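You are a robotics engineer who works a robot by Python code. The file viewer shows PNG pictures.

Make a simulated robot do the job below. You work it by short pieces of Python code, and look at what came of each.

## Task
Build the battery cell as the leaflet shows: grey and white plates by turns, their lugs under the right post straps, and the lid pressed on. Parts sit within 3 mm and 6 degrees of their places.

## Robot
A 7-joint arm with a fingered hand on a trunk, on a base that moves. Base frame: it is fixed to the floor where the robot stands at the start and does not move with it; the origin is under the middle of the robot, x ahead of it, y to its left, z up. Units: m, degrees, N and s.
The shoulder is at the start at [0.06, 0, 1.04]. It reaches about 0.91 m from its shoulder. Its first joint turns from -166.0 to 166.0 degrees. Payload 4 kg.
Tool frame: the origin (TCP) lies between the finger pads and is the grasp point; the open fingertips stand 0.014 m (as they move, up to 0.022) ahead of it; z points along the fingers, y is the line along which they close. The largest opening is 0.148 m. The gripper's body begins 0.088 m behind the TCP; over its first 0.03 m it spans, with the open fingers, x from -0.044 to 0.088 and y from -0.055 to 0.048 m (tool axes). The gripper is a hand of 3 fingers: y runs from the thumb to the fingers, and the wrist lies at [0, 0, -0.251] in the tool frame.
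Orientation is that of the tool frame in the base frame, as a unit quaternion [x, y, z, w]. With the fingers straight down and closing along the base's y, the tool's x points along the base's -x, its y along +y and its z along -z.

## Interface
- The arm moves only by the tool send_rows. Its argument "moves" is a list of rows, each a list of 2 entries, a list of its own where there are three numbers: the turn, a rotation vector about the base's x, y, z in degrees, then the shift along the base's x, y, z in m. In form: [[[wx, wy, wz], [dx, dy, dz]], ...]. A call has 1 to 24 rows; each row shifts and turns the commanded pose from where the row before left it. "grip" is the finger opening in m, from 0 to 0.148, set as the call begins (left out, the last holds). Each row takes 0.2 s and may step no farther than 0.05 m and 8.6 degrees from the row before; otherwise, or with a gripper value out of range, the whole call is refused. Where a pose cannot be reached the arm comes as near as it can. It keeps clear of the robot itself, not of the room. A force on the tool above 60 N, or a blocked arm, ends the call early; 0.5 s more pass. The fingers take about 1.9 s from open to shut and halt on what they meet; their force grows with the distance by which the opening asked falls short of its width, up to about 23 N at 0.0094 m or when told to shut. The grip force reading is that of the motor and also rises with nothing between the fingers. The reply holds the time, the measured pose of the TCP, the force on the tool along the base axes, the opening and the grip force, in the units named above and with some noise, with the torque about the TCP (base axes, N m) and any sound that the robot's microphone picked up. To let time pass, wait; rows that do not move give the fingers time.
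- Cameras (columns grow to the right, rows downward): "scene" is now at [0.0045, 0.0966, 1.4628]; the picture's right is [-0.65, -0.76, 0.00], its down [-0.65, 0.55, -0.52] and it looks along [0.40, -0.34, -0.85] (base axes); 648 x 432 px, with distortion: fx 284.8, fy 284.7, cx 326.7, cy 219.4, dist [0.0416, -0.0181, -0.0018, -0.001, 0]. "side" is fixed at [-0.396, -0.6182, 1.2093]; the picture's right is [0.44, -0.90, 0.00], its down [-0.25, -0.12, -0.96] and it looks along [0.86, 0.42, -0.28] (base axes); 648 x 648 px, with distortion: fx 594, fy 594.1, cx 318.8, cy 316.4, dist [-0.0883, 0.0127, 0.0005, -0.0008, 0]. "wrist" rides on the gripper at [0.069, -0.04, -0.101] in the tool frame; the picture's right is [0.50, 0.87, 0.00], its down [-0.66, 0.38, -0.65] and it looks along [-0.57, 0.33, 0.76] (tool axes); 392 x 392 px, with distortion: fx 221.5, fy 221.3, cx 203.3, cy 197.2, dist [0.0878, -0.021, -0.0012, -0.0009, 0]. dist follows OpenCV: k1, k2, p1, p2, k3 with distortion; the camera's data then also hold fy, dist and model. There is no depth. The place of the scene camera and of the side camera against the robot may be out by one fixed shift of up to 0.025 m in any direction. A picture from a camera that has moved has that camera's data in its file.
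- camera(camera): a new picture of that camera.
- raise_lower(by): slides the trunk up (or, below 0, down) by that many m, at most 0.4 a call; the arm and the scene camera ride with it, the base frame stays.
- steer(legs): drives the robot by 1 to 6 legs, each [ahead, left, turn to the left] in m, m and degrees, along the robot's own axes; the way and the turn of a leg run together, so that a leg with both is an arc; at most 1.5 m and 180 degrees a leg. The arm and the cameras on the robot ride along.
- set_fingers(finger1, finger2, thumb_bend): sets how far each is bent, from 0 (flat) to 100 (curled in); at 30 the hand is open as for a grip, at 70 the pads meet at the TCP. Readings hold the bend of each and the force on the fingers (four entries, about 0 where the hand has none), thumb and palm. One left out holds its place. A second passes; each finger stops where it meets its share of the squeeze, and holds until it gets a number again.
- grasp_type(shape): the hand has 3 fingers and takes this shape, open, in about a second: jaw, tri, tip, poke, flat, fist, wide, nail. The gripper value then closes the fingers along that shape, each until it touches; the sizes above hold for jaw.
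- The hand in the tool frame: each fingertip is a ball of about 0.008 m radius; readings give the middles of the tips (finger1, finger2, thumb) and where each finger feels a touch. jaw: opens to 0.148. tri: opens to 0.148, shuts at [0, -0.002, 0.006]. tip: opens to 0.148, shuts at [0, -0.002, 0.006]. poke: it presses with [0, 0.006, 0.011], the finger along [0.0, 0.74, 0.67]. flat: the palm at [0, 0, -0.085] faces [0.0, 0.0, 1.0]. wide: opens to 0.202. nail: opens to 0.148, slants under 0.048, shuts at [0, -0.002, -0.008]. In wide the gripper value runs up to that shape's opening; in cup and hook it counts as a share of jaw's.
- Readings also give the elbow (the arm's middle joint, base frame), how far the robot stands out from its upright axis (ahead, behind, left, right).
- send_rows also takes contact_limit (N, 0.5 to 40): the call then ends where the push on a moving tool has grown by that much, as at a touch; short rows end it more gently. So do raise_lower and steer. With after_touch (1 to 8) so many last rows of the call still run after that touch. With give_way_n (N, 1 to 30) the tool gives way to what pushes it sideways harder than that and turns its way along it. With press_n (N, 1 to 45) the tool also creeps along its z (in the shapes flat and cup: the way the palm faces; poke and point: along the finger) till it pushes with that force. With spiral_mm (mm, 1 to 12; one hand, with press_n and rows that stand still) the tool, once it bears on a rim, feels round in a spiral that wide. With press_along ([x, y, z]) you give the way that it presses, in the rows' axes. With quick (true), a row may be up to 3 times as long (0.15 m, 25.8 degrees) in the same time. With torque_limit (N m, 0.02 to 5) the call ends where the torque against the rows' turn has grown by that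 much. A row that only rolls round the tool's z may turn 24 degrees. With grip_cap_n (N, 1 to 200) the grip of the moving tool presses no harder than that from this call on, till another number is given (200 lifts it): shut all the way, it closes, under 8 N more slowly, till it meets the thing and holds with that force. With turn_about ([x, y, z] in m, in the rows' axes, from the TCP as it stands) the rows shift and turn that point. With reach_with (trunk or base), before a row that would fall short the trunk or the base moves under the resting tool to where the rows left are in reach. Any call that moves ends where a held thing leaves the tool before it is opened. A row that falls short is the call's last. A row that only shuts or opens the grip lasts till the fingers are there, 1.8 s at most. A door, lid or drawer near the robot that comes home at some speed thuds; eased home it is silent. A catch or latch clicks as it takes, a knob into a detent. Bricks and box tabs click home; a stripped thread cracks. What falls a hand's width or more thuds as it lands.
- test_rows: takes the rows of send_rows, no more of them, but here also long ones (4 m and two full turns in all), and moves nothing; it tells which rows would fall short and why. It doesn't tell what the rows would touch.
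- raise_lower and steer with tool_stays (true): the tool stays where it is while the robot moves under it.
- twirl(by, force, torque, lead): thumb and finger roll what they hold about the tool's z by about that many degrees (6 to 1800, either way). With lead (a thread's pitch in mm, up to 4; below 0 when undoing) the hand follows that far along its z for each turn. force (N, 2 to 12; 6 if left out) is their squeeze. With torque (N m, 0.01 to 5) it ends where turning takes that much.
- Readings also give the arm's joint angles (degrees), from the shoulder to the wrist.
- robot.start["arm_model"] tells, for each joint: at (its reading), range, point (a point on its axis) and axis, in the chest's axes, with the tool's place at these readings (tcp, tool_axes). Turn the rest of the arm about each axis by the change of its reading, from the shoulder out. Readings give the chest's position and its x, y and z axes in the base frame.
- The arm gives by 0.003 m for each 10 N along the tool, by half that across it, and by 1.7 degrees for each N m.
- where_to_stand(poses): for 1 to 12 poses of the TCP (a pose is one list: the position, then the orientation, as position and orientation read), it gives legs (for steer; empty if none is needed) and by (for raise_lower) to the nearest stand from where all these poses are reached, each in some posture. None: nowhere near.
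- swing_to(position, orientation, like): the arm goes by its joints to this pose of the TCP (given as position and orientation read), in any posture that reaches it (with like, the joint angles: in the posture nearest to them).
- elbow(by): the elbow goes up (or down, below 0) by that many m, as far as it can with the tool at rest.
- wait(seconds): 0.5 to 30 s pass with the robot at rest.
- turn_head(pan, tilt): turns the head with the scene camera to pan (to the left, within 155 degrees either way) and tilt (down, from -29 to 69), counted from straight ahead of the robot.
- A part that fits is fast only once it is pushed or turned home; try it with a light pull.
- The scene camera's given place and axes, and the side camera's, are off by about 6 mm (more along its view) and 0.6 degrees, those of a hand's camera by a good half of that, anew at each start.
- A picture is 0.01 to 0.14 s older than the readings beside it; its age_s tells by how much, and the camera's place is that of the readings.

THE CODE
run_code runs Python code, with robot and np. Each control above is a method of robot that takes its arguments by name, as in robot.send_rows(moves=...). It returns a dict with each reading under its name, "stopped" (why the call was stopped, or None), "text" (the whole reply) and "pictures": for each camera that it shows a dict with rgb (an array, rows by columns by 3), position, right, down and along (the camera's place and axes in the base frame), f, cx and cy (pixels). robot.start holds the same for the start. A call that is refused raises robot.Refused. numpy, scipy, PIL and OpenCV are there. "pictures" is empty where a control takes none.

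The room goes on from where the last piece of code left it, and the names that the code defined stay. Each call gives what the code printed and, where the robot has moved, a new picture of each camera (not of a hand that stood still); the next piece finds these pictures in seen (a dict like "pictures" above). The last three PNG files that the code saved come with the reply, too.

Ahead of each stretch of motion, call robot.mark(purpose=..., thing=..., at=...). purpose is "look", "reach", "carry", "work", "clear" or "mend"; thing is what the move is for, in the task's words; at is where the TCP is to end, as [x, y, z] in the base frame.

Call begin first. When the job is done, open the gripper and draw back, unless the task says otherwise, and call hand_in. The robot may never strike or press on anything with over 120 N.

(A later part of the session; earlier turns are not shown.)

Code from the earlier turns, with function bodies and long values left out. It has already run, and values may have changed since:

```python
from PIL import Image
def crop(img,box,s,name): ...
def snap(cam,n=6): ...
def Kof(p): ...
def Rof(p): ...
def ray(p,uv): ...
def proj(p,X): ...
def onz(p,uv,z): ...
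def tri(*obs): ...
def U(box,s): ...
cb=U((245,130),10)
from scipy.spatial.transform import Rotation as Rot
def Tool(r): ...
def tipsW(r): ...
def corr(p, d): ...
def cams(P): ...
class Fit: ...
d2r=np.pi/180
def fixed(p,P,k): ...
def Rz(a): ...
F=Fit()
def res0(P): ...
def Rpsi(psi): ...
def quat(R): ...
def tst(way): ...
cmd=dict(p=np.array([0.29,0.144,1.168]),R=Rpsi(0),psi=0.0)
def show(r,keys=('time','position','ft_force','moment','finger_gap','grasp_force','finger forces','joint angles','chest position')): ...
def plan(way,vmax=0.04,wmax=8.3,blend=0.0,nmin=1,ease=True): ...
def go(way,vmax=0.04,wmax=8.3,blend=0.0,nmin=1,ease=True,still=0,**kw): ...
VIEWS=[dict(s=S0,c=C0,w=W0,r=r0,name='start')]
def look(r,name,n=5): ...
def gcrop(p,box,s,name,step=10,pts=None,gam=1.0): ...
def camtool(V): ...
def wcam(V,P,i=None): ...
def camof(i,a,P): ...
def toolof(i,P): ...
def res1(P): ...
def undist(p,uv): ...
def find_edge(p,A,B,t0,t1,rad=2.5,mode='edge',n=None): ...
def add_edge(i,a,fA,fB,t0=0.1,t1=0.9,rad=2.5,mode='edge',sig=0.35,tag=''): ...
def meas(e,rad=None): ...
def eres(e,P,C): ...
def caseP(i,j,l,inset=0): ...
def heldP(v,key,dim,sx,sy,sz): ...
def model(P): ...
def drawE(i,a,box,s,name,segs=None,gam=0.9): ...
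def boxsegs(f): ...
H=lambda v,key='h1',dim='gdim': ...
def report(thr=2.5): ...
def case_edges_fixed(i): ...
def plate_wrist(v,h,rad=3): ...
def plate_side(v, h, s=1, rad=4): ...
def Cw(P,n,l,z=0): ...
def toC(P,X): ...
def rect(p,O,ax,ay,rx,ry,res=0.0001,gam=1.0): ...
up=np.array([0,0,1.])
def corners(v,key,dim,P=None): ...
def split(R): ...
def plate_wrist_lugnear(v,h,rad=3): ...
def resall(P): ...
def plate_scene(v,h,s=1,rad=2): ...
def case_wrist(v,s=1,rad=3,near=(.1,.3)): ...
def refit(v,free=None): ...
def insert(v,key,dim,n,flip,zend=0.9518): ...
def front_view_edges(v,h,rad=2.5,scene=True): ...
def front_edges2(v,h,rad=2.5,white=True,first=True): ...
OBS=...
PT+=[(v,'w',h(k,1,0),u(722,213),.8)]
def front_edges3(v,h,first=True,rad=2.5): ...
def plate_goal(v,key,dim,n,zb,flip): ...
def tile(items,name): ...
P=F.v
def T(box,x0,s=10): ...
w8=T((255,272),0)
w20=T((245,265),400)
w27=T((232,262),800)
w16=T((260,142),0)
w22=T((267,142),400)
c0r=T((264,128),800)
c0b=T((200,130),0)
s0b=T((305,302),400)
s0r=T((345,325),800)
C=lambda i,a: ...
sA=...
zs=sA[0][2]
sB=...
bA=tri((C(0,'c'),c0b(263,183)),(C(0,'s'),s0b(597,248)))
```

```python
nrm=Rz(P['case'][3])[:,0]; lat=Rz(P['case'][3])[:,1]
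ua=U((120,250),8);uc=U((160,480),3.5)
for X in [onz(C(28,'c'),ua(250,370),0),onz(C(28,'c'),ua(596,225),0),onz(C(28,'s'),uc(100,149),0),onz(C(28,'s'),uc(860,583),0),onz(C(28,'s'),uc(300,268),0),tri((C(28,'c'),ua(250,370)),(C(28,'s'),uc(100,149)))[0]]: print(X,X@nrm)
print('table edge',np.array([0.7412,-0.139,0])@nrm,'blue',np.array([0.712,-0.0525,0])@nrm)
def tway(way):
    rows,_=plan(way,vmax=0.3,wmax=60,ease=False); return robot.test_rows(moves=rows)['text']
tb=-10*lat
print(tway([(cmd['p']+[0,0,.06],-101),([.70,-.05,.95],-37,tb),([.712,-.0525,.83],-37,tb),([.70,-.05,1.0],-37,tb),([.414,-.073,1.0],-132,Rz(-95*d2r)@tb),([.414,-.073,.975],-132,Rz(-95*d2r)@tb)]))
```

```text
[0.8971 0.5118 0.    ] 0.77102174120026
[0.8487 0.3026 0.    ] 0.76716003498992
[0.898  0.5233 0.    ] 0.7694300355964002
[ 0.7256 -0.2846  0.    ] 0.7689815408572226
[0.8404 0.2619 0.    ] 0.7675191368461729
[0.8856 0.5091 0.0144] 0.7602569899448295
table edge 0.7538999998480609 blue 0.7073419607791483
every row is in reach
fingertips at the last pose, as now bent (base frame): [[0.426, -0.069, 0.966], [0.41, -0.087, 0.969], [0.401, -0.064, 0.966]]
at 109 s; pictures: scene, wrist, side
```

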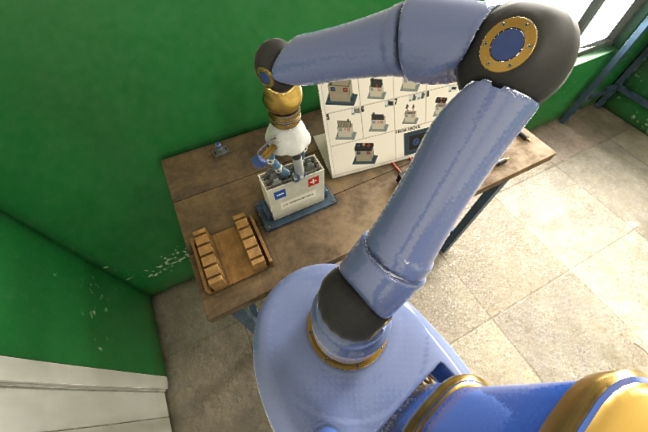

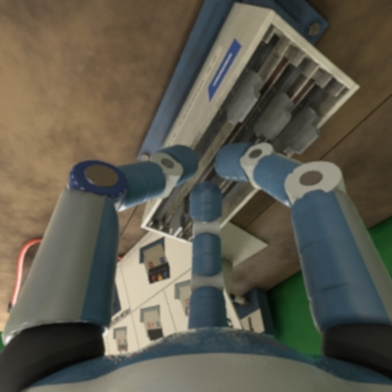

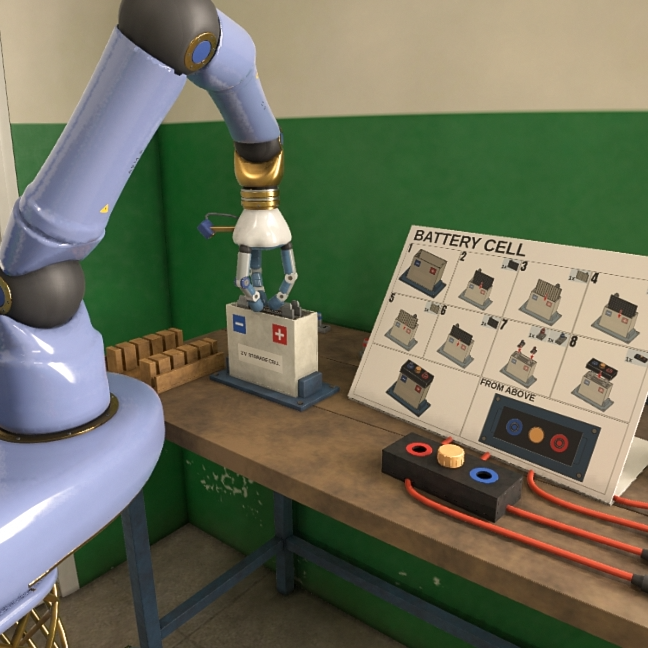

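```python
tb=-4*lat
bp=np.array([0.712,-0.0525,0.8403])
robot.mark(purpose='reach',thing='blue post strap',at=[0.712,-0.0525,0.832])
ax=Rot.from_rotvec(tb,degrees=True).apply([0,0,1.])
hov=bp+ax*0.032+[0.001,0,0.001]
r=go([(cmd['p']+[0,0,.055],cmd['psi']),(hov+[-0.035,0,0.09],-102,tb),(hov,-102,tb)],vmax=0.03,blend=1.2,still=2,grip=0.034)
V32=look(r,'hover blue'); v=len(VIEWS)-1; print(v); F.add('e%d'%v,np.zeros(6),[.0008]*3+[.1*d2r]*3)
gcrop(V32['w'],(140,90,280,230),8,'a.png',gam=0.7,pts=proj(camof(v,'w',F.v),[bp,[0.7102,-0.0711,0.8087],[0.7146,-0.0343,0.8087]]))
gcrop(V32['s'],(215,200,385,350),6.5,'b.png',gam=0.8)
```

```text
stopped: None | {'time': 113.0, 'position': [0.7096, -0.0516, 0.8726], 'ft_force': [0.4, 1.2, -0.6], 'moment': [-0.01, -0.02, -0.01], 'finger_gap': 0.0336, 'grasp_force': 0.1, 'finger forces': [0.0, 0.0, 0.1, 0.0, 0.0, 0.0], 'joint angles': [22.7, 70.7, 58.8, 43.4, -55.7, 81.3, 25.6], 'chest position': [0.0007, -0.0001, 1.0395]} dR [0.13 0.4  0.14] cmd [ 0.7108 -0.052   0.8732] -102.0
32
at 113 s; pictures: scene, wrist, side, a.png, b.png
```

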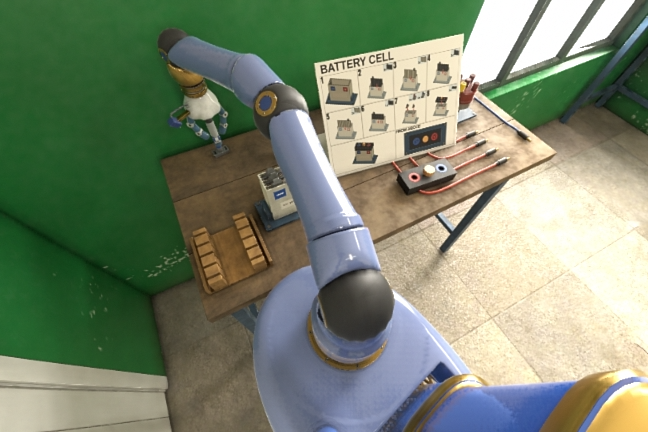

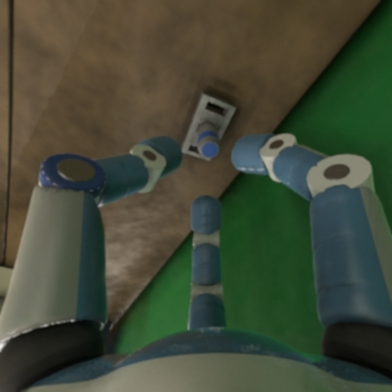

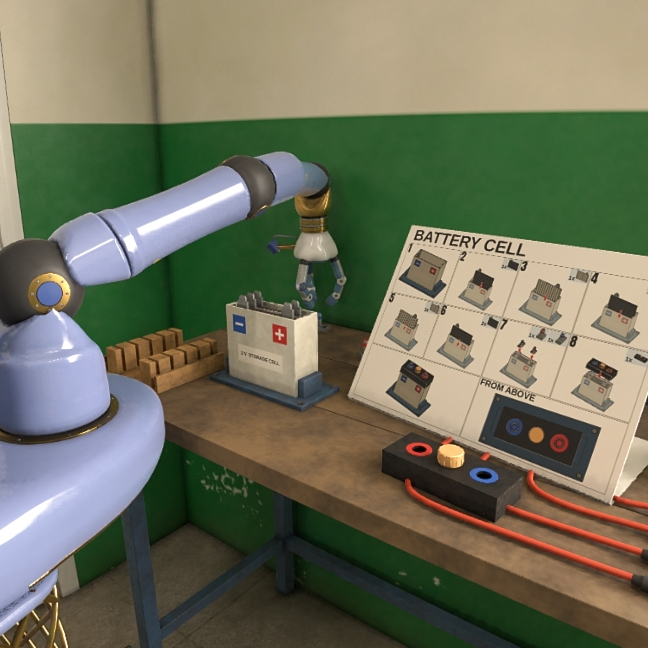

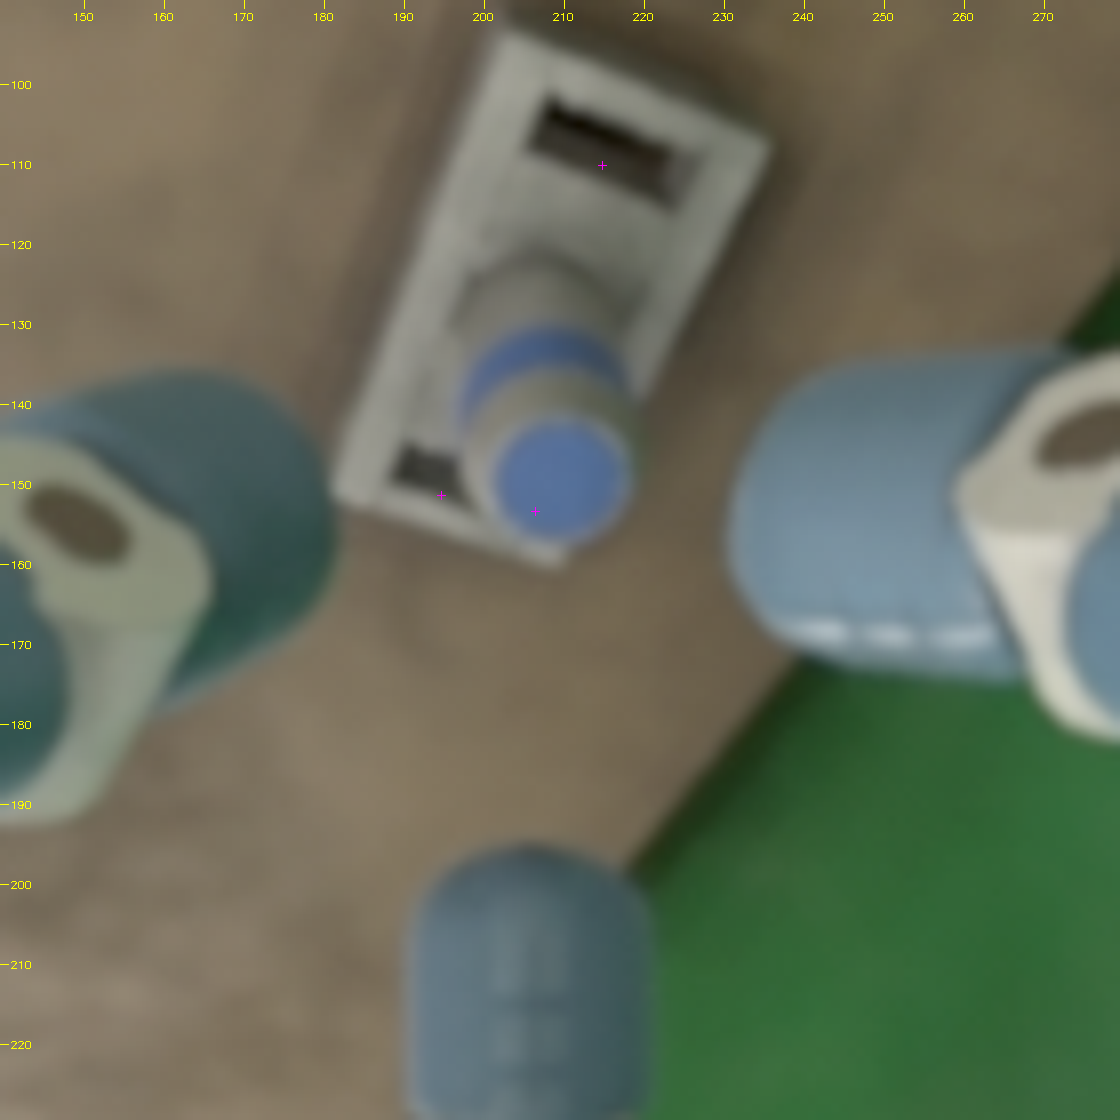

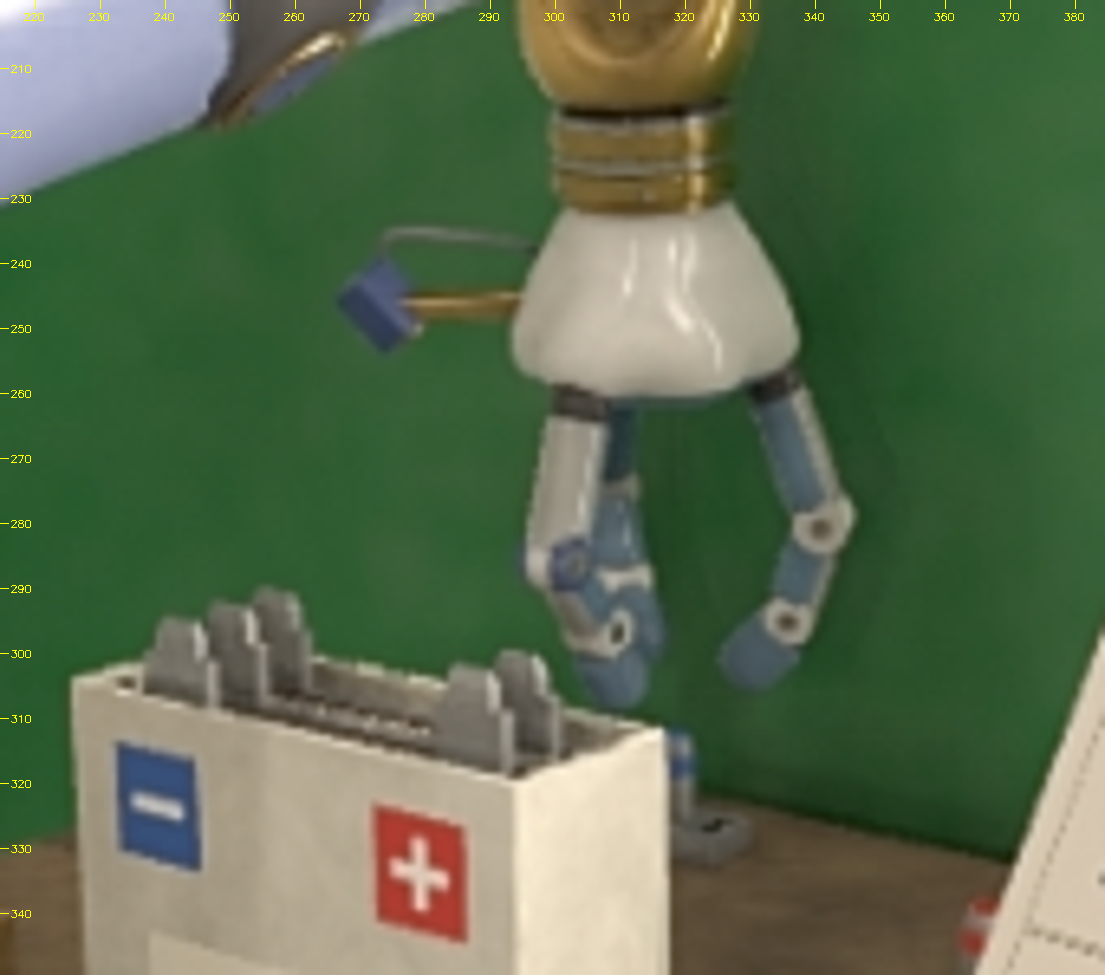

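```python
print(r['elbow'])
u=U((140,90),8)
F.add('bs',[0.712,-0.0525,0.810,83*d2r]); F.add('bdim',[0.05,0.026,0.008,0.030],[.01,.01,.002,.005])
def tabP(key,dim,sx,sy,sz):
    # sz: 0 top face, 1 underside, -1 top of the post
    def f(P):
        q=P[key];L,W,Tk,Hp=P[dim]
        return q[:3]+Rz(q[3])@np.array([sx*L/2,sy*W/2,-Tk*sz if sz>=0 else -sz*Hp])
    return f
b=lambda sx,sy,sz:tabP('bs','bdim',sx,sy,sz)
PT+=[(32,'w',b(1,1,0),u(507,30),.8),(32,'w',b(1,-1,0),u(772,142),.6),(32,'w',b(-1,-1,0),u(563,571),.6),(32,'w',b(-1,1,0),u(328,497),.8),(32,'w',b(0,0,-1),u(561,481),.4),
     (0,'c',b(0,0,-1),c0b(174,133),.5),(0,'s',b(0,0,-1),s0b(541,107),.4),(0,'s',b(-1,1,1),s0b(597,315),.6),(0,'s',b(-1,-1,1),s0b(655,286),.7),(0,'s',b(-1,-1,0),s0b(655,243),.7)]
def slotP(key,x):
    return lambda P:P[key][:3]+Rz(P[key][3])@np.array([x,0,0])
PT+=[(32,'w',slotP('bs',0.018),u(618,153),.6),(0,'c',slotP('bs',0.018),c0b(150,228),.5),(0,'c',slotP('bs',-0.018),c0b(263,183),.5),(0,'s',slotP('bs',-0.018),s0b(597,248),.4)]
print(F.solve(resall,free=['bs','bdim','e32'])); print(F.v['bs'],np.degrees(F.v['bs'][3]),F.sd['bs'],F.v['bdim'],F.v['e32'])
def ptrep(n):
    for i,a,f,uv,s in PT[-n:]: print(i,a,np.round(proj(camof(i,a,F.v),f(F.v))[0]-uv,1),end='; ')
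    print()
ptrep(14)
P=F.v;p,R=toolof(32,P);print('post top in tool',R.T@(b(0,0,-1)(P)-p))
q=P['bs'];Rq=Rz(q[3])
im1=rect(camof(32,'w',P),q[:3],Rq[:,0],-Rq[:,1],(-.035,.035),(-.02,.02),gam=.7)
vd=camof(32,'w',P)['position']-q[:3];vd[2]=0;vd/=np.linalg.norm(vd)
im2=rect(camof(32,'w',P),q[:3]+[0,0,P['bdim'][3]],Rq[:,0],-Rq[:,1],(-.035,.035),(-.02,.02),gam=.7)
Image.fromarray(np.concatenate([im1,im2],0)).save('a.png')
```

```text
[0.3698, -0.0956, 1.1309]
125.45520760663761
[ 0.7126 -0.0508  0.8108  1.4962] 85.72442053395679 [0.0008 0.0005 0.0007 0.0096] [0.0478 0.026  0.0099 0.0283] [-0.0009 -0.0006  0.0002  0.0001  0.0002 -0.0001]
32 w [ 0.  -0.1]; 32 w [0.2 0. ]; 32 w [-0.3 -0.3]; 32 w [ 0.3 -0.4]; 32 w [-0.1  0.3]; 0 c [-0.5  0.1]; 0 s [-0.8  0.7]; 0 s [ 0.1 -0.1]; 0 s [ 0.3 -0.4]; 0 s [ 0.3 -0.4]; 32 w [-0.3 -0.1]; 0 c [-0.6 -0.2]; 0 c [-1.  -0.4]; 0 s [0.8 0.2]; 
post top in tool [0.0022 0.0015 0.0338]
at 113 s; pictures: a.png
```

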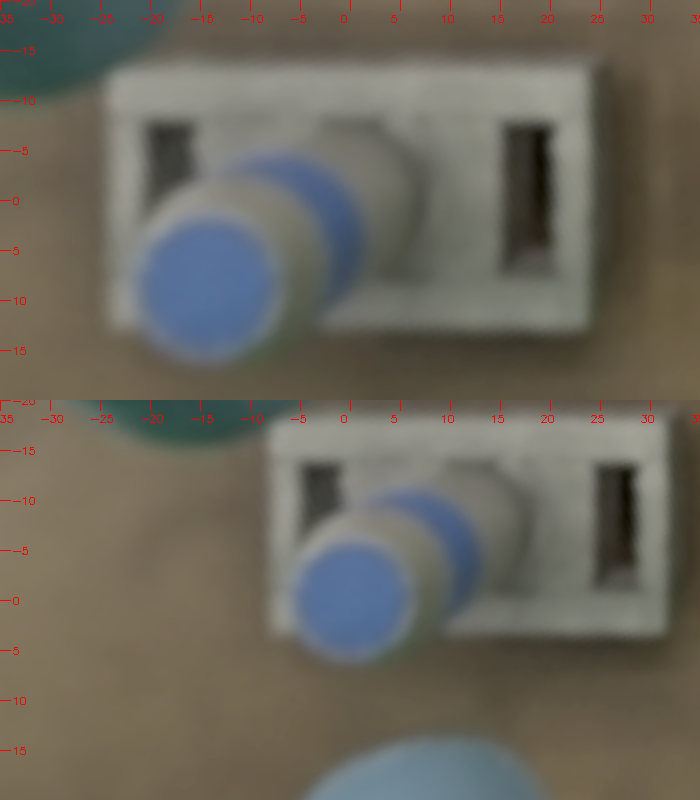

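```python
tc=P['bs'][:3]+[0,0,0.016]
d=tc-R@np.array([0,0,0.005])-p; print(d)
tgt=cmd['p']+d
r=go([(tgt,cmd['psi'],cmd['tilt'])],vmax=0.012,contact_limit=5)
assert not r['stopped']
r=robot.send_rows(moves=[[[0,0,0],[0,0,0]]]*2,grip=0.0); show(r); print(r['fingertips'],r['elbow'])
V33=look(r,'grip blue',4); v=len(VIEWS)-1; F.add('e%d'%v,np.zeros(6),[.0008]*3+[.1*d2r]*3)
gcrop(V33['w'],(140,90,280,230),8,'a.png',gam=0.7,pts=proj(camof(v,'w',F.v),[b(i,j,0)(P) for i in(-1,1) for j in (-1,1)]+[b(0,0,-1)(P)]))
```

```text
[ 0.0037  0.0015 -0.041 ]
stopped: None | {'time': 115.2, 'position': [0.7128, -0.0507, 0.8327], 'ft_force': [1.2, -0.9, 0.0], 'moment': [0.0, 0.0, -0.04], 'finger_gap': 0.0336, 'grasp_force': 0.0, 'finger forces': [0.0, 0.0, 0.1, 0.1, 0.1, 0.0], 'joint angles': [22.0, 73.9, 56.9, 43.5, -56.1, 77.5, 26.0], 'chest position': [0.0006, -0.0001, 1.0395]} dR [ 0.21  0.31 -0.01] cmd [ 0.7145 -0.0505  0.8323] -102.0
stopped: None | {'time': 117.0, 'position': [0.7132, -0.0505, 0.8301], 'ft_force': [-0.6, 0.6, 0.5], 'moment': [0.01, 0.01, 0.0], 'finger_gap': 0.0113, 'grasp_force': 23.1, 'finger forces': [19.6, 20.0, 0.1, 0.0, 20.9, 0.1], 'joint angles': [21.9, 74.0, 56.8, 43.4, -56.2, 77.4, 26.0], 'chest position': [0.0008, -0.0002, 1.0394]} dR [0.13 0.4  0.06] cmd [ 0.7145 -0.0505  0.8323] -102.0
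touch [[0.0042, 0.0042, 0.005], [-0.0076, 0.0043, 0.0051], [0.0, -0.0069, 0.0051]]
[[0.0099, 0.0062, 0.0061], [-0.0117, 0.0068, 0.0048], [0.0002, -0.012, 0.0047]] [0.3773, -0.0932, 1.1095]
at 117 s; pictures: scene, wrist, side, a.png
```

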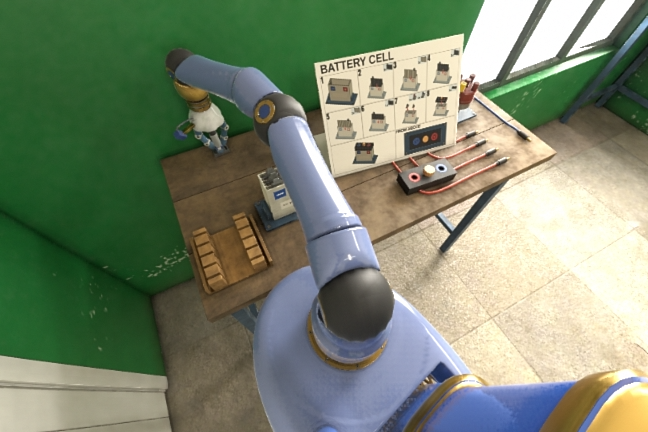

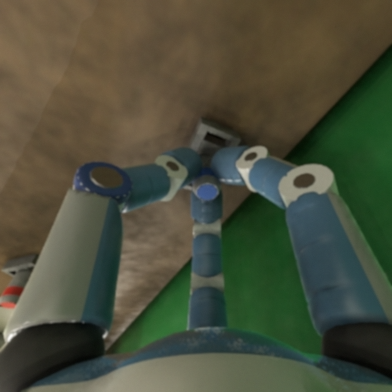

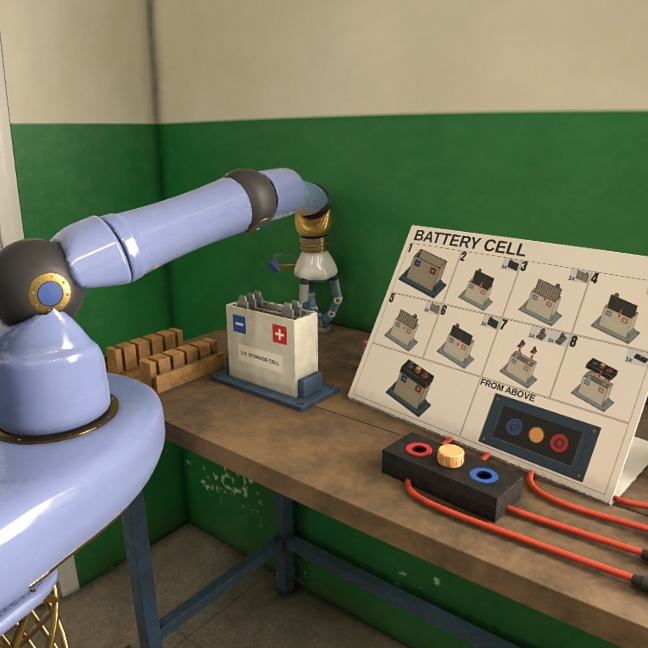

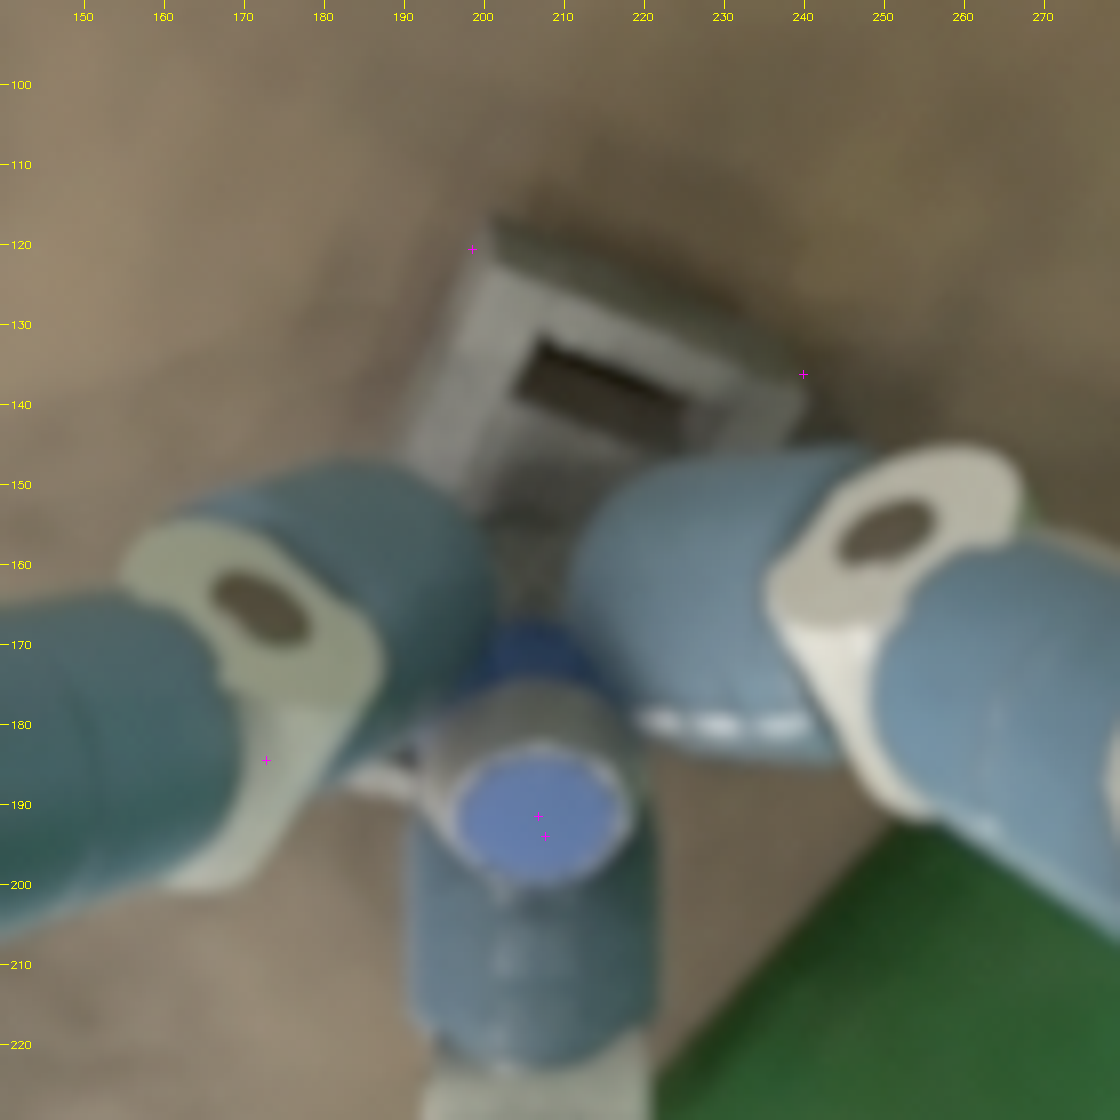

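```python
P=F.v; cyaw=np.degrees(P['case'][3])
dpsi=(cyaw+180)-np.degrees(P['bs'][3]); print(dpsi)
t2=Rz(dpsi*d2r)@cmd['tilt']
tgt=Cw(P,0,0.045,0.059)+[0.001,0,0.0015]
robot.mark(purpose='carry',thing='blue post strap',at=Cw(P,0,0.045,0.04).tolist())
a1=cmd['p']+[0,0,0.04]-nrm*0.004
a2=cmd['p']-nrm*0.08; a2[2]=1.01
a3=tgt+nrm*0.02; a3[2]=1.015
r=go([(a1,cmd['psi'],cmd['tilt']),(a2,cmd['psi']+15,Rz(15*d2r)@cmd['tilt']),(a3,cmd['psi']+dpsi,t2),(tgt,cmd['psi']+dpsi,t2)],vmax=0.03,blend=1.0,still=2)
print(r.get('mean force'))
V34=look(r,'hover blue lugs',6); v=len(VIEWS)-1; F.add('e%d'%v,np.zeros(6),[.0008]*3+[.1*d2r]*3)
gcrop(V34['w'],(130,50,290,210),7,'a.png',gam=0.8,pts=proj(camof(v,'w',F.v),[Cw(P,n,l,0.020) for n in(-.018,0,.018) for l in(.039,.051)]))
gcrop(V34['s'],(220,240,320,330),11,'b.png',gam=0.8)
gcrop(V34['c'],(240,130,330,210),11,'c.png',gam=0.8)
```

```text
82.26699415801852
stopped: None | {'time': 120.9, 'position': [0.4139, -0.0742, 0.9967], 'ft_force': [1.5, -0.4, -2.7], 'moment': [0.01, 0.04, -0.01], 'finger_gap': 0.0113, 'grasp_force': 23.1, 'finger forces': [19.3, 20.5, 0.1, 0.1, 22.4, 0.1], 'joint angles': [82.5, 53.0, 104.1, 115.6, -48.9, 82.1, -34.5], 'chest position': [0.0011, -0.0005, 1.0404]} dR [-0.25  0.15  0.15] cmd [ 0.4153 -0.0735  0.9968] -19.73300584198148
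touch [[0.0049, 0.0041, 0.0052], [-0.0084, 0.0038, 0.0049], [-0.0014, -0.0073, 0.0055]]
[-0.27, -0.18, -1.53]
at 121 s; pictures: scene, wrist, side, a.png, b.png, c.png
```

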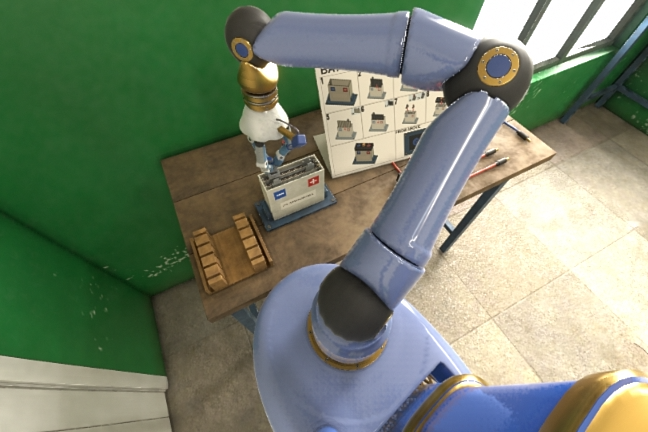

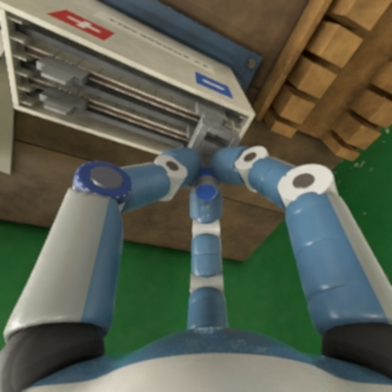

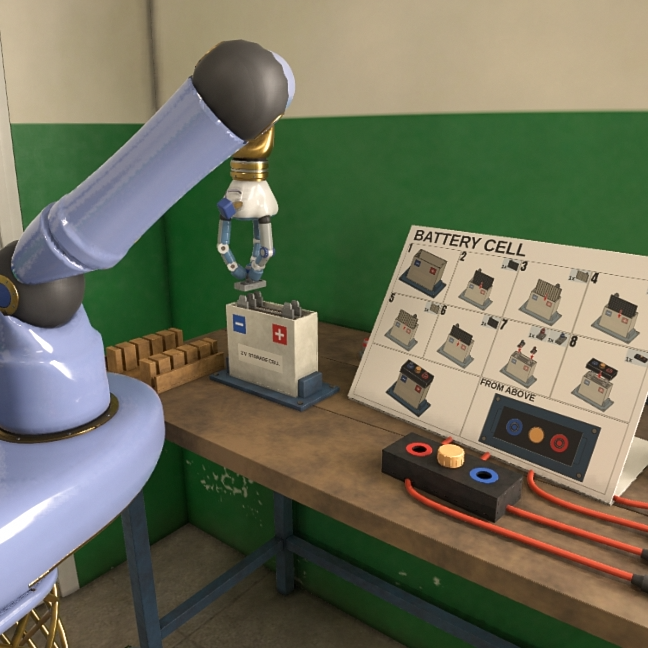

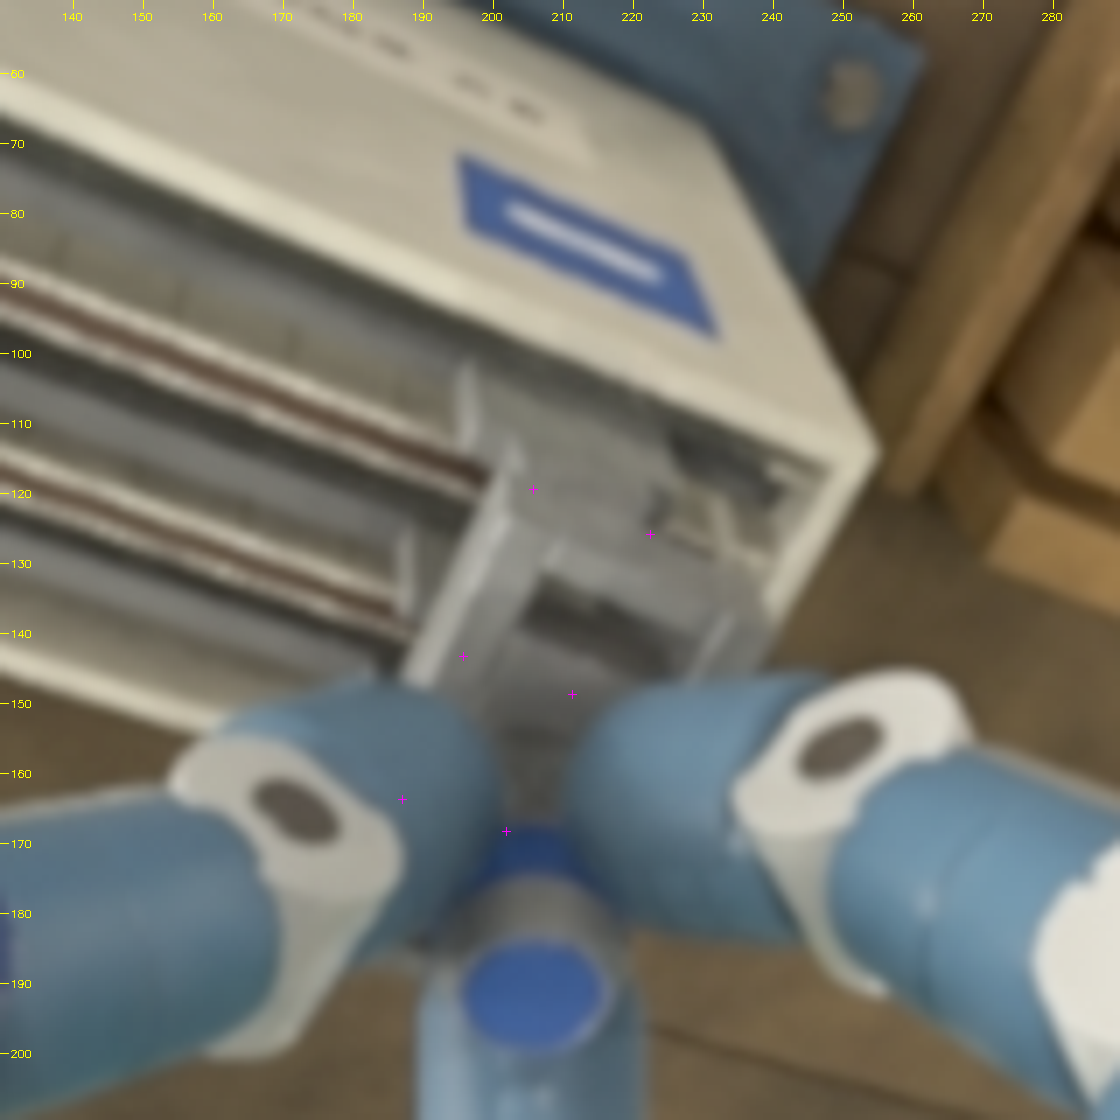

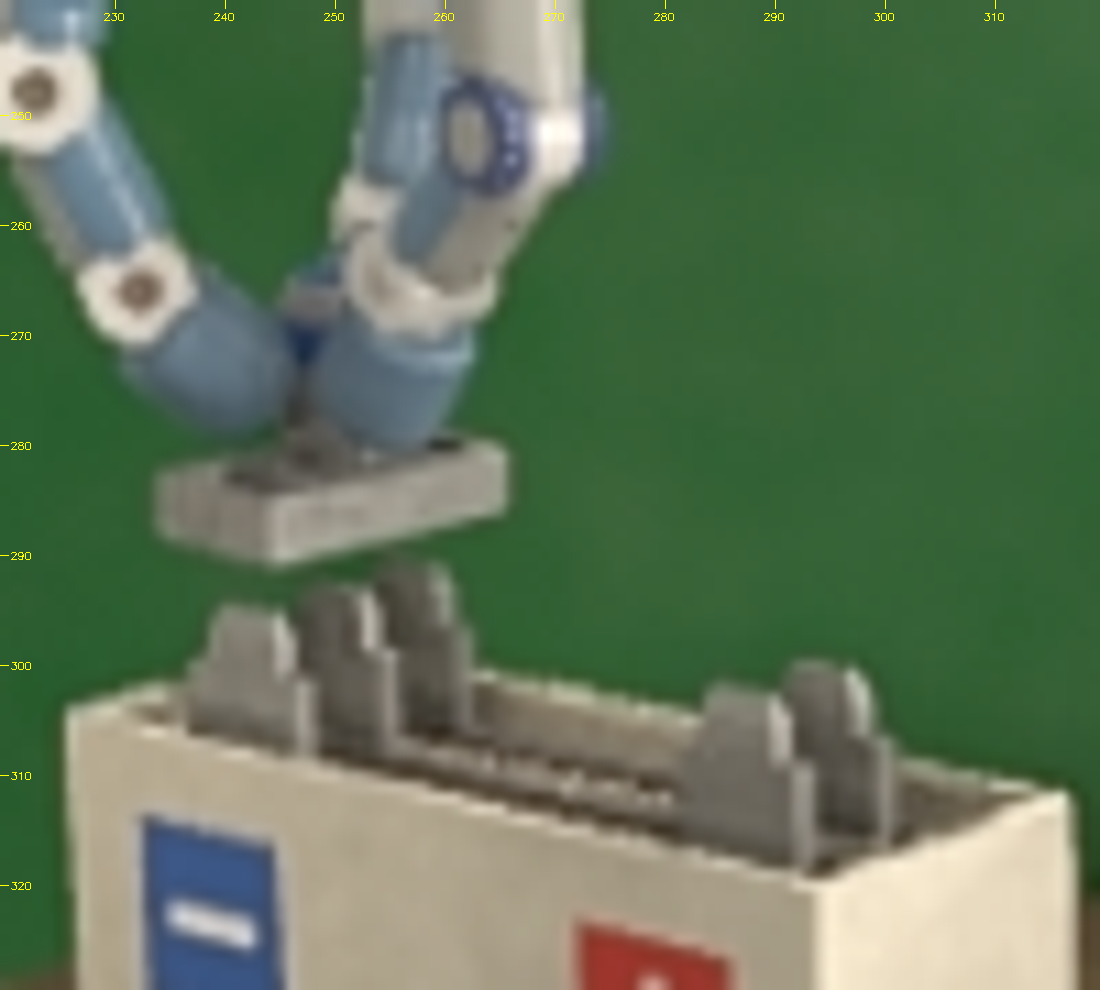

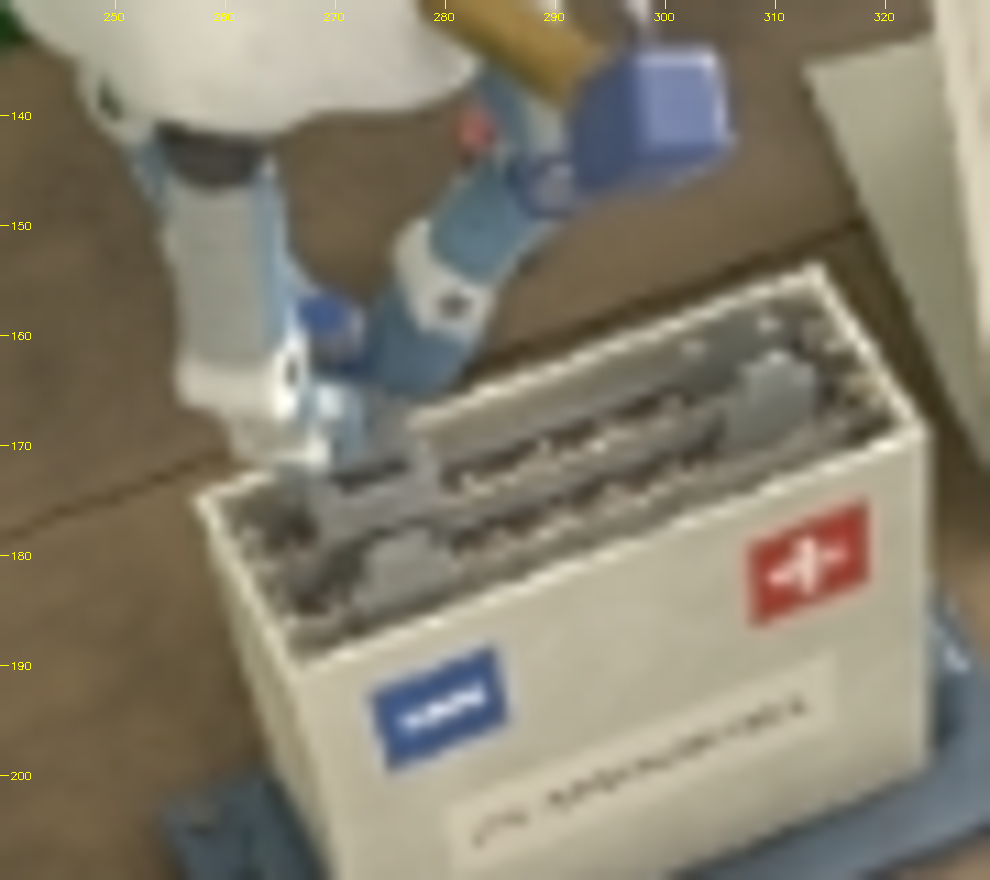

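```python
v=34
def case_rim_edges(v,spec):
    for (i0,j0,l0,i1,j1,l1,ins,t0,t1) in spec:
        add_edge(v,'w',caseP(i0,j0,l0,ins),caseP(i1,j1,l1,ins),t0,t1,rad=3,tag=str((i0,j0,l0,i1,j1,l1,ins)))
case_rim_edges(v,[(-1,1,0,-1,-1,0,1,.1,.9),(-1,1,0,-1,1,1,0,.05,.9),(-1,1,0,1,1,0,0,.05,.35),(1,1,0,1,-1,0,0,.42,.9),(-1,1,1,-1,-1,1,0,.05,.6)])
uw=U((130,50),7); us=U((220,240),11)
OBS.append((v,'w','screw FL',uw(851,96),.6))
def objP(key,x,y,z):
    def f(P):
        q=P[key]; c=P['case']; return c[:3]+Rz(c[3])@(q[:3]+Rot.from_rotvec(q[3:]).as_matrix()@np.array([x,y,z]))
    return f
F.add('sb',[0,0.045,0.039,0,0,0],[.01,.01,.01,.06,.06,.1])
o=lambda x,y,z:objP('sb',x/1e3,y/1e3,z/1e3)
PT+=[(v,'s',o(-24,13,0),us(157,470),.35),(v,'s',o(-24,13,-10),us(157,533),.35),(v,'s',o(-24,-13,0),us(272,494),.35),(v,'s',o(-24,-13,-10),us(272,568),.3),(v,'s',o(24,-13,0),us(508,450),.35),(v,'s',o(24,-13,-10),us(508,512),.35),
 (v,'w',o(0,0,28.3),uw(534,994),.5),(v,'w',o(-20.7,-7.7,0),uw(543,573),.7),(v,'w',o(-15.3,-7.7,0),uw(518,628),.7),(v,'w',o(-24,-13,0),uw(512,515),1.0),(v,'c',o(0,0,28.3),U((240,130),11)(320,313),.5)]
fr=['sb','e34']
print(F.solve(resall,fr));ptrep(11);report();print(F.v['sb']*[1e3,1e3,1e3,57.3,57.3,57.3],F.sd['sb']*[1e3,1e3,1e3,57.3,57.3,57.3],F.v['e34'])
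def strapsegs(o,L=24,slots=(-18,0,18)):
    P=F.v;S=[]
    def ring(x0,x1,y0,y1,z): 
        c=[o(x0,y0,z)(P),o(x1,y0,z)(P),o(x1,y1,z)(P),o(x0,y1,z)(P)]; return [(c[i],c[(i+1)%4]) for i in range(4)]
    S+=ring(-L,L,-13,13,0)+ring(-L,L,-13,13,-10)
    for x in slots: S+=ring(x-2.7,x+2.7,-7.7,7.7,0)
    return S
def lugsegs(n,l,face=-1):
    P=F.v; pr=[(-11,-7),(-11,10),(-6.5,10),(-6.5,16),(-5.5,20),(5.5,20),(6.5,16),(6.5,10),(11,10),(11,-7)]
    S=[]
    for f in (-2,2):
        c=[Cw(P,(n+f)/1e3,(l+y)/1e3,z/1e3) for y,z in pr]; S+=[(c[i],c[i+1]) for i in range(len(c)-1)]
    return S
S=strapsegs(o)
drawE(v,'w',(160,80,260,180),11,'a.png',S,gam=.8);drawE(v,'s',(225,260,305,320),13,'b.png',S+sum([lugsegs(n,45) for n in(-18,0,18)],[])+sum([lugsegs(n,-45) for n in(-9,9)],[]))
Image.fromarray(rect(camof(v,'w',F.v),Cw(F.v,0,0,-0.007),-lat,-nrm,(-.08,.08),(-.032,.032),res=0.00014)).save('c.png')
```

```text
131.1189262403355
34 s [-0.1 -0. ]; 34 s [-0.   0.2]; 34 s [-0.   0.6]; 34 s [ 0.1 -0.1]; 34 s [ 0.  -0.1]; 34 s [0.  0.1]; 34 w [0.  0.6]; 34 w [ 0.5 -0.1]; 34 w [ 0.1 -0.2]; 34 w [-0.9 -0.7]; 34 c [ 0.4 -0.2]; 
edge 29 w rim in [ 0.4 -0.  -0.1 -0.  -0.3  0.1  0.1 -0.2 -0.2 -1.1 -0.8]
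[ 0.5648 44.9704 38.2791  1.5067  0.802  -3.0051] [0.3195 0.366  0.3    0.8238 0.663  0.8048] [-0.0013  0.0003 -0.0007 -0.0001 -0.0005 -0.0015]
at 121 s; pictures: a.png, b.png, c.png
```

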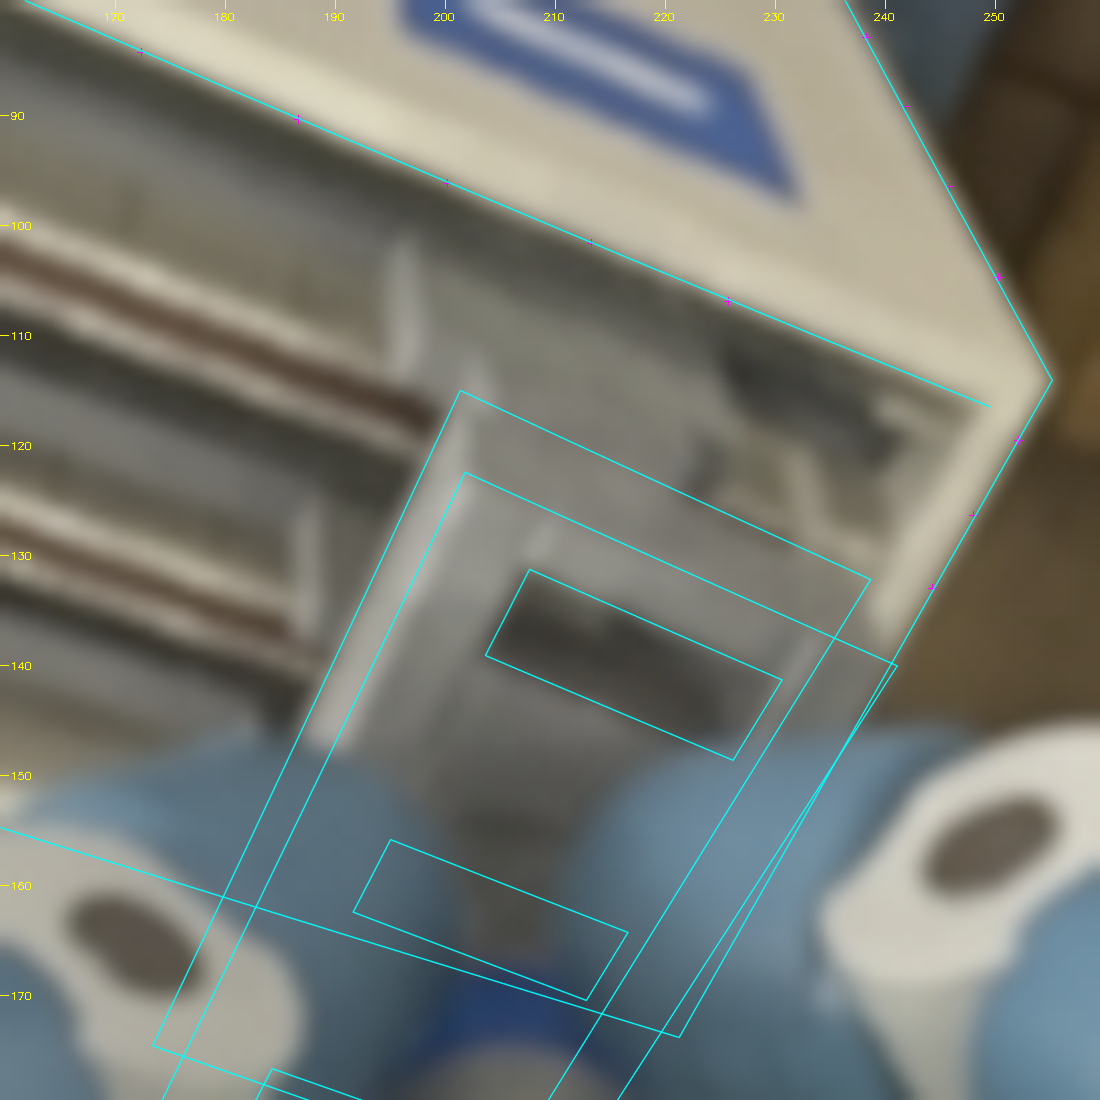

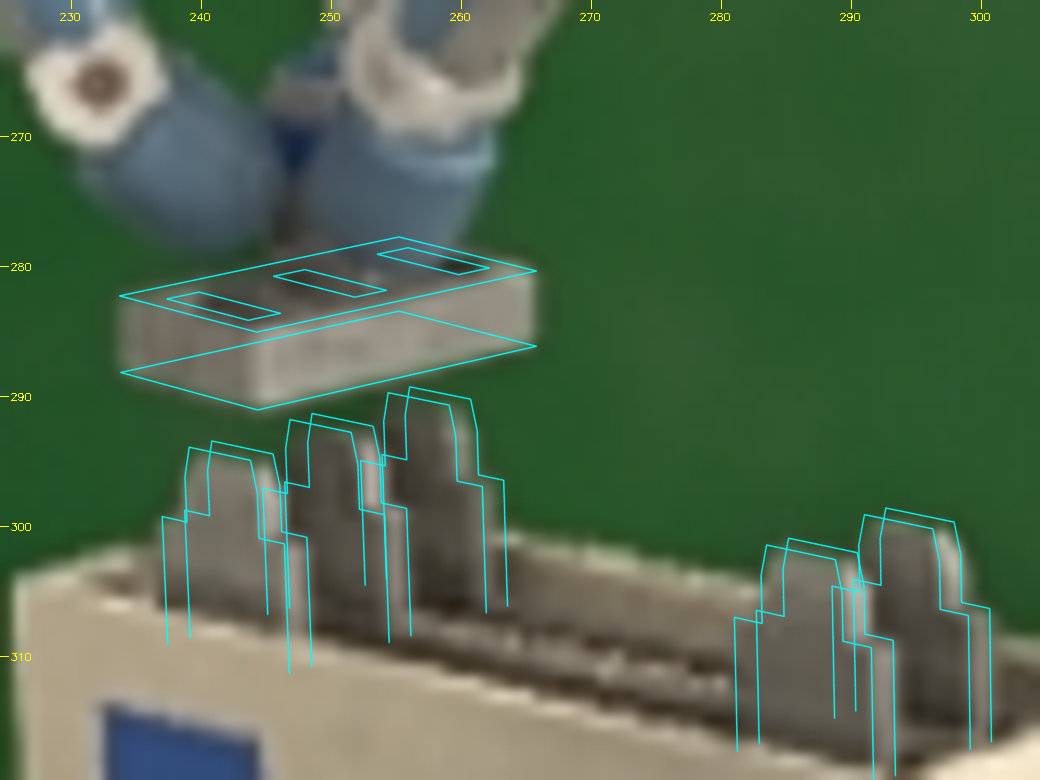

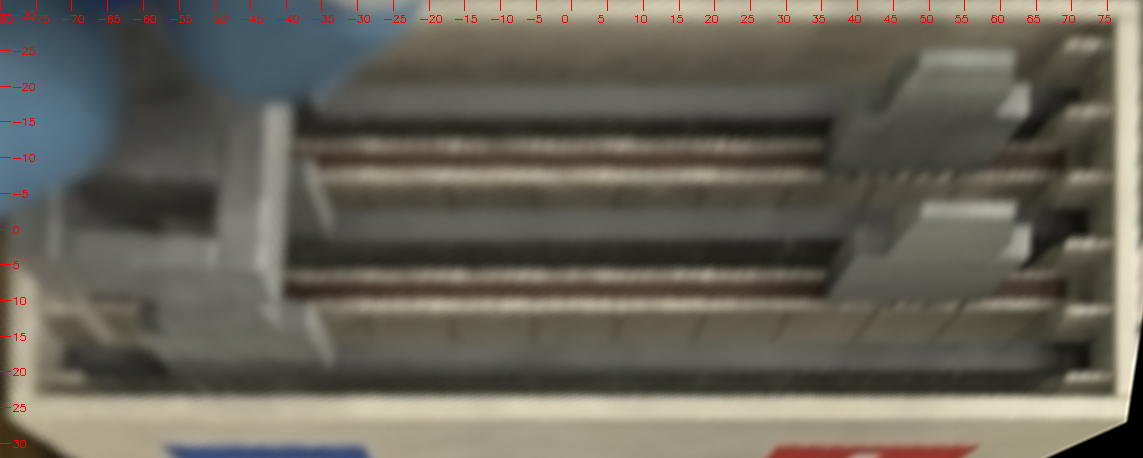

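```python
def obj_goal(v,key,pos,rot=np.zeros(3)):
    P=F.v;p,R=toolof(v,P);q=P[key];Rc=Rz(P['case'][3])
    Ro=Rc@Rot.from_rotvec(q[3:]).as_matrix();po=Cw(P,*q[:3])
    D=(Rc@Rot.from_rotvec(rot).as_matrix())@Ro.T; pn=Cw(P,*pos)+D@(p-po)
    psi,tilt=split(D@cmd['R']); return cmd['p']+(pn-p),psi,tilt
def zsync(r,xy,dz):
    if r['stopped']: cmd['p']=np.array([xy[0],xy[1],r['position'][2]+dz])
g=obj_goal(34,'sb',[0.0003,0.045,0.0325]); print(g)
e=g[0]-up*0.0145
robot.mark(purpose='carry',thing='blue post strap',at=e.tolist())
rows1,end=plan([g],nmin=3);cmd.update(end)
rows2,end=plan([(e,g[1],g[2])],vmax=0.002,ease=False);cmd.update(end)
r=robot.send_rows(moves=rows1+rows2+[[[0,0,0],[0,0,0]]]*2,contact_limit=6); show(r); print(r['text']); zsync(r,e,0.0005)
V35=look(r,'blue on',5); v=len(VIEWS)-1
gcrop(V35['w'],(130,60,290,220),7,'a.png',gam=0.8)
gcrop(V35['s'],(225,260,305,325),13,'b.png',gam=0.8)
```

```text
(array([ 0.4149, -0.0729,  0.991 ]), np.float64(-16.694413149463106), array([ 2.2037, -1.6644, -0.    ]))
stopped: None | {'time': 123.7, 'position': [0.4138, -0.0731, 0.9763], 'ft_force': [-0.4, -0.1, 1.3], 'moment': [-0.03, 0.03, 0.02], 'finger_gap': 0.0114, 'grasp_force': 23.6, 'finger forces': [20.1, 21.1, 0.0, 0.1, 24.1, 0.0], 'joint angles': [81.7, 53.2, 102.3, 118.2, -51.9, 79.8, -35.1], 'chest position': [0.001, -0.0005, 1.0404]} dR [-0.51 -0.2  -0.23] cmd [ 0.4149 -0.0729  0.9765] -16.694413149463106
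touch [[0.005, 0.0026, 0.0047], [-0.0092, 0.0044, 0.0054], [-0.0014, -0.008, 0.0055]]
time: 123.7
position: [0.4138, -0.0731, 0.9763]
orientation: [0.147, 0.989, 0.017, 0.014]
ft_force: [-0.4, -0.1, 1.3]
mean force: [-0.7, 0.2, 1.4]
moment: [-0.03, 0.03, 0.02]
finger_gap: 0.0114
grasp_force: 23.6
shape: jaw
bend: [69.0, 67.0, 67.0]
finger forces: [20.1, 21.1, 0.0, 0.1, 24.1, 0.0]
fingertips: [[0.0089, 0.005, 0.0046], [-0.0117, 0.0068, 0.0048], [0.0002, -0.012, 0.0047]]
touch: [[0.005, 0.0026, 0.0047], [-0.0092, 0.0044, 0.0054], [-0.0014, -0.008, 0.0055]]
joint angles: [81.7, 53.2, 102.3, 118.2, -51.9, 79.8, -35.1]
elbow: [0.1339, -0.2573, 1.2481]
joints allow a turn about the tool's z of: [250.0, -150.0]
trunk travel left (down, up): [-0.475, 0.115]
robot x, y, heading: [0.0007, 0.0012, 0.2]
stands out: [0.471, 0.285, 0.298, 0.34]
chest position: [0.001, -0.0005, 1.0404]
chest axes: [[1.0, 0.0, 0.0], [0.0, 1.0, 0.0], [0.0, 0.0, 1.0]]
head pan, tilt: [-40.2, 58.5]
at 124 s; pictures: scene, wrist, side, a.png, b.png
```

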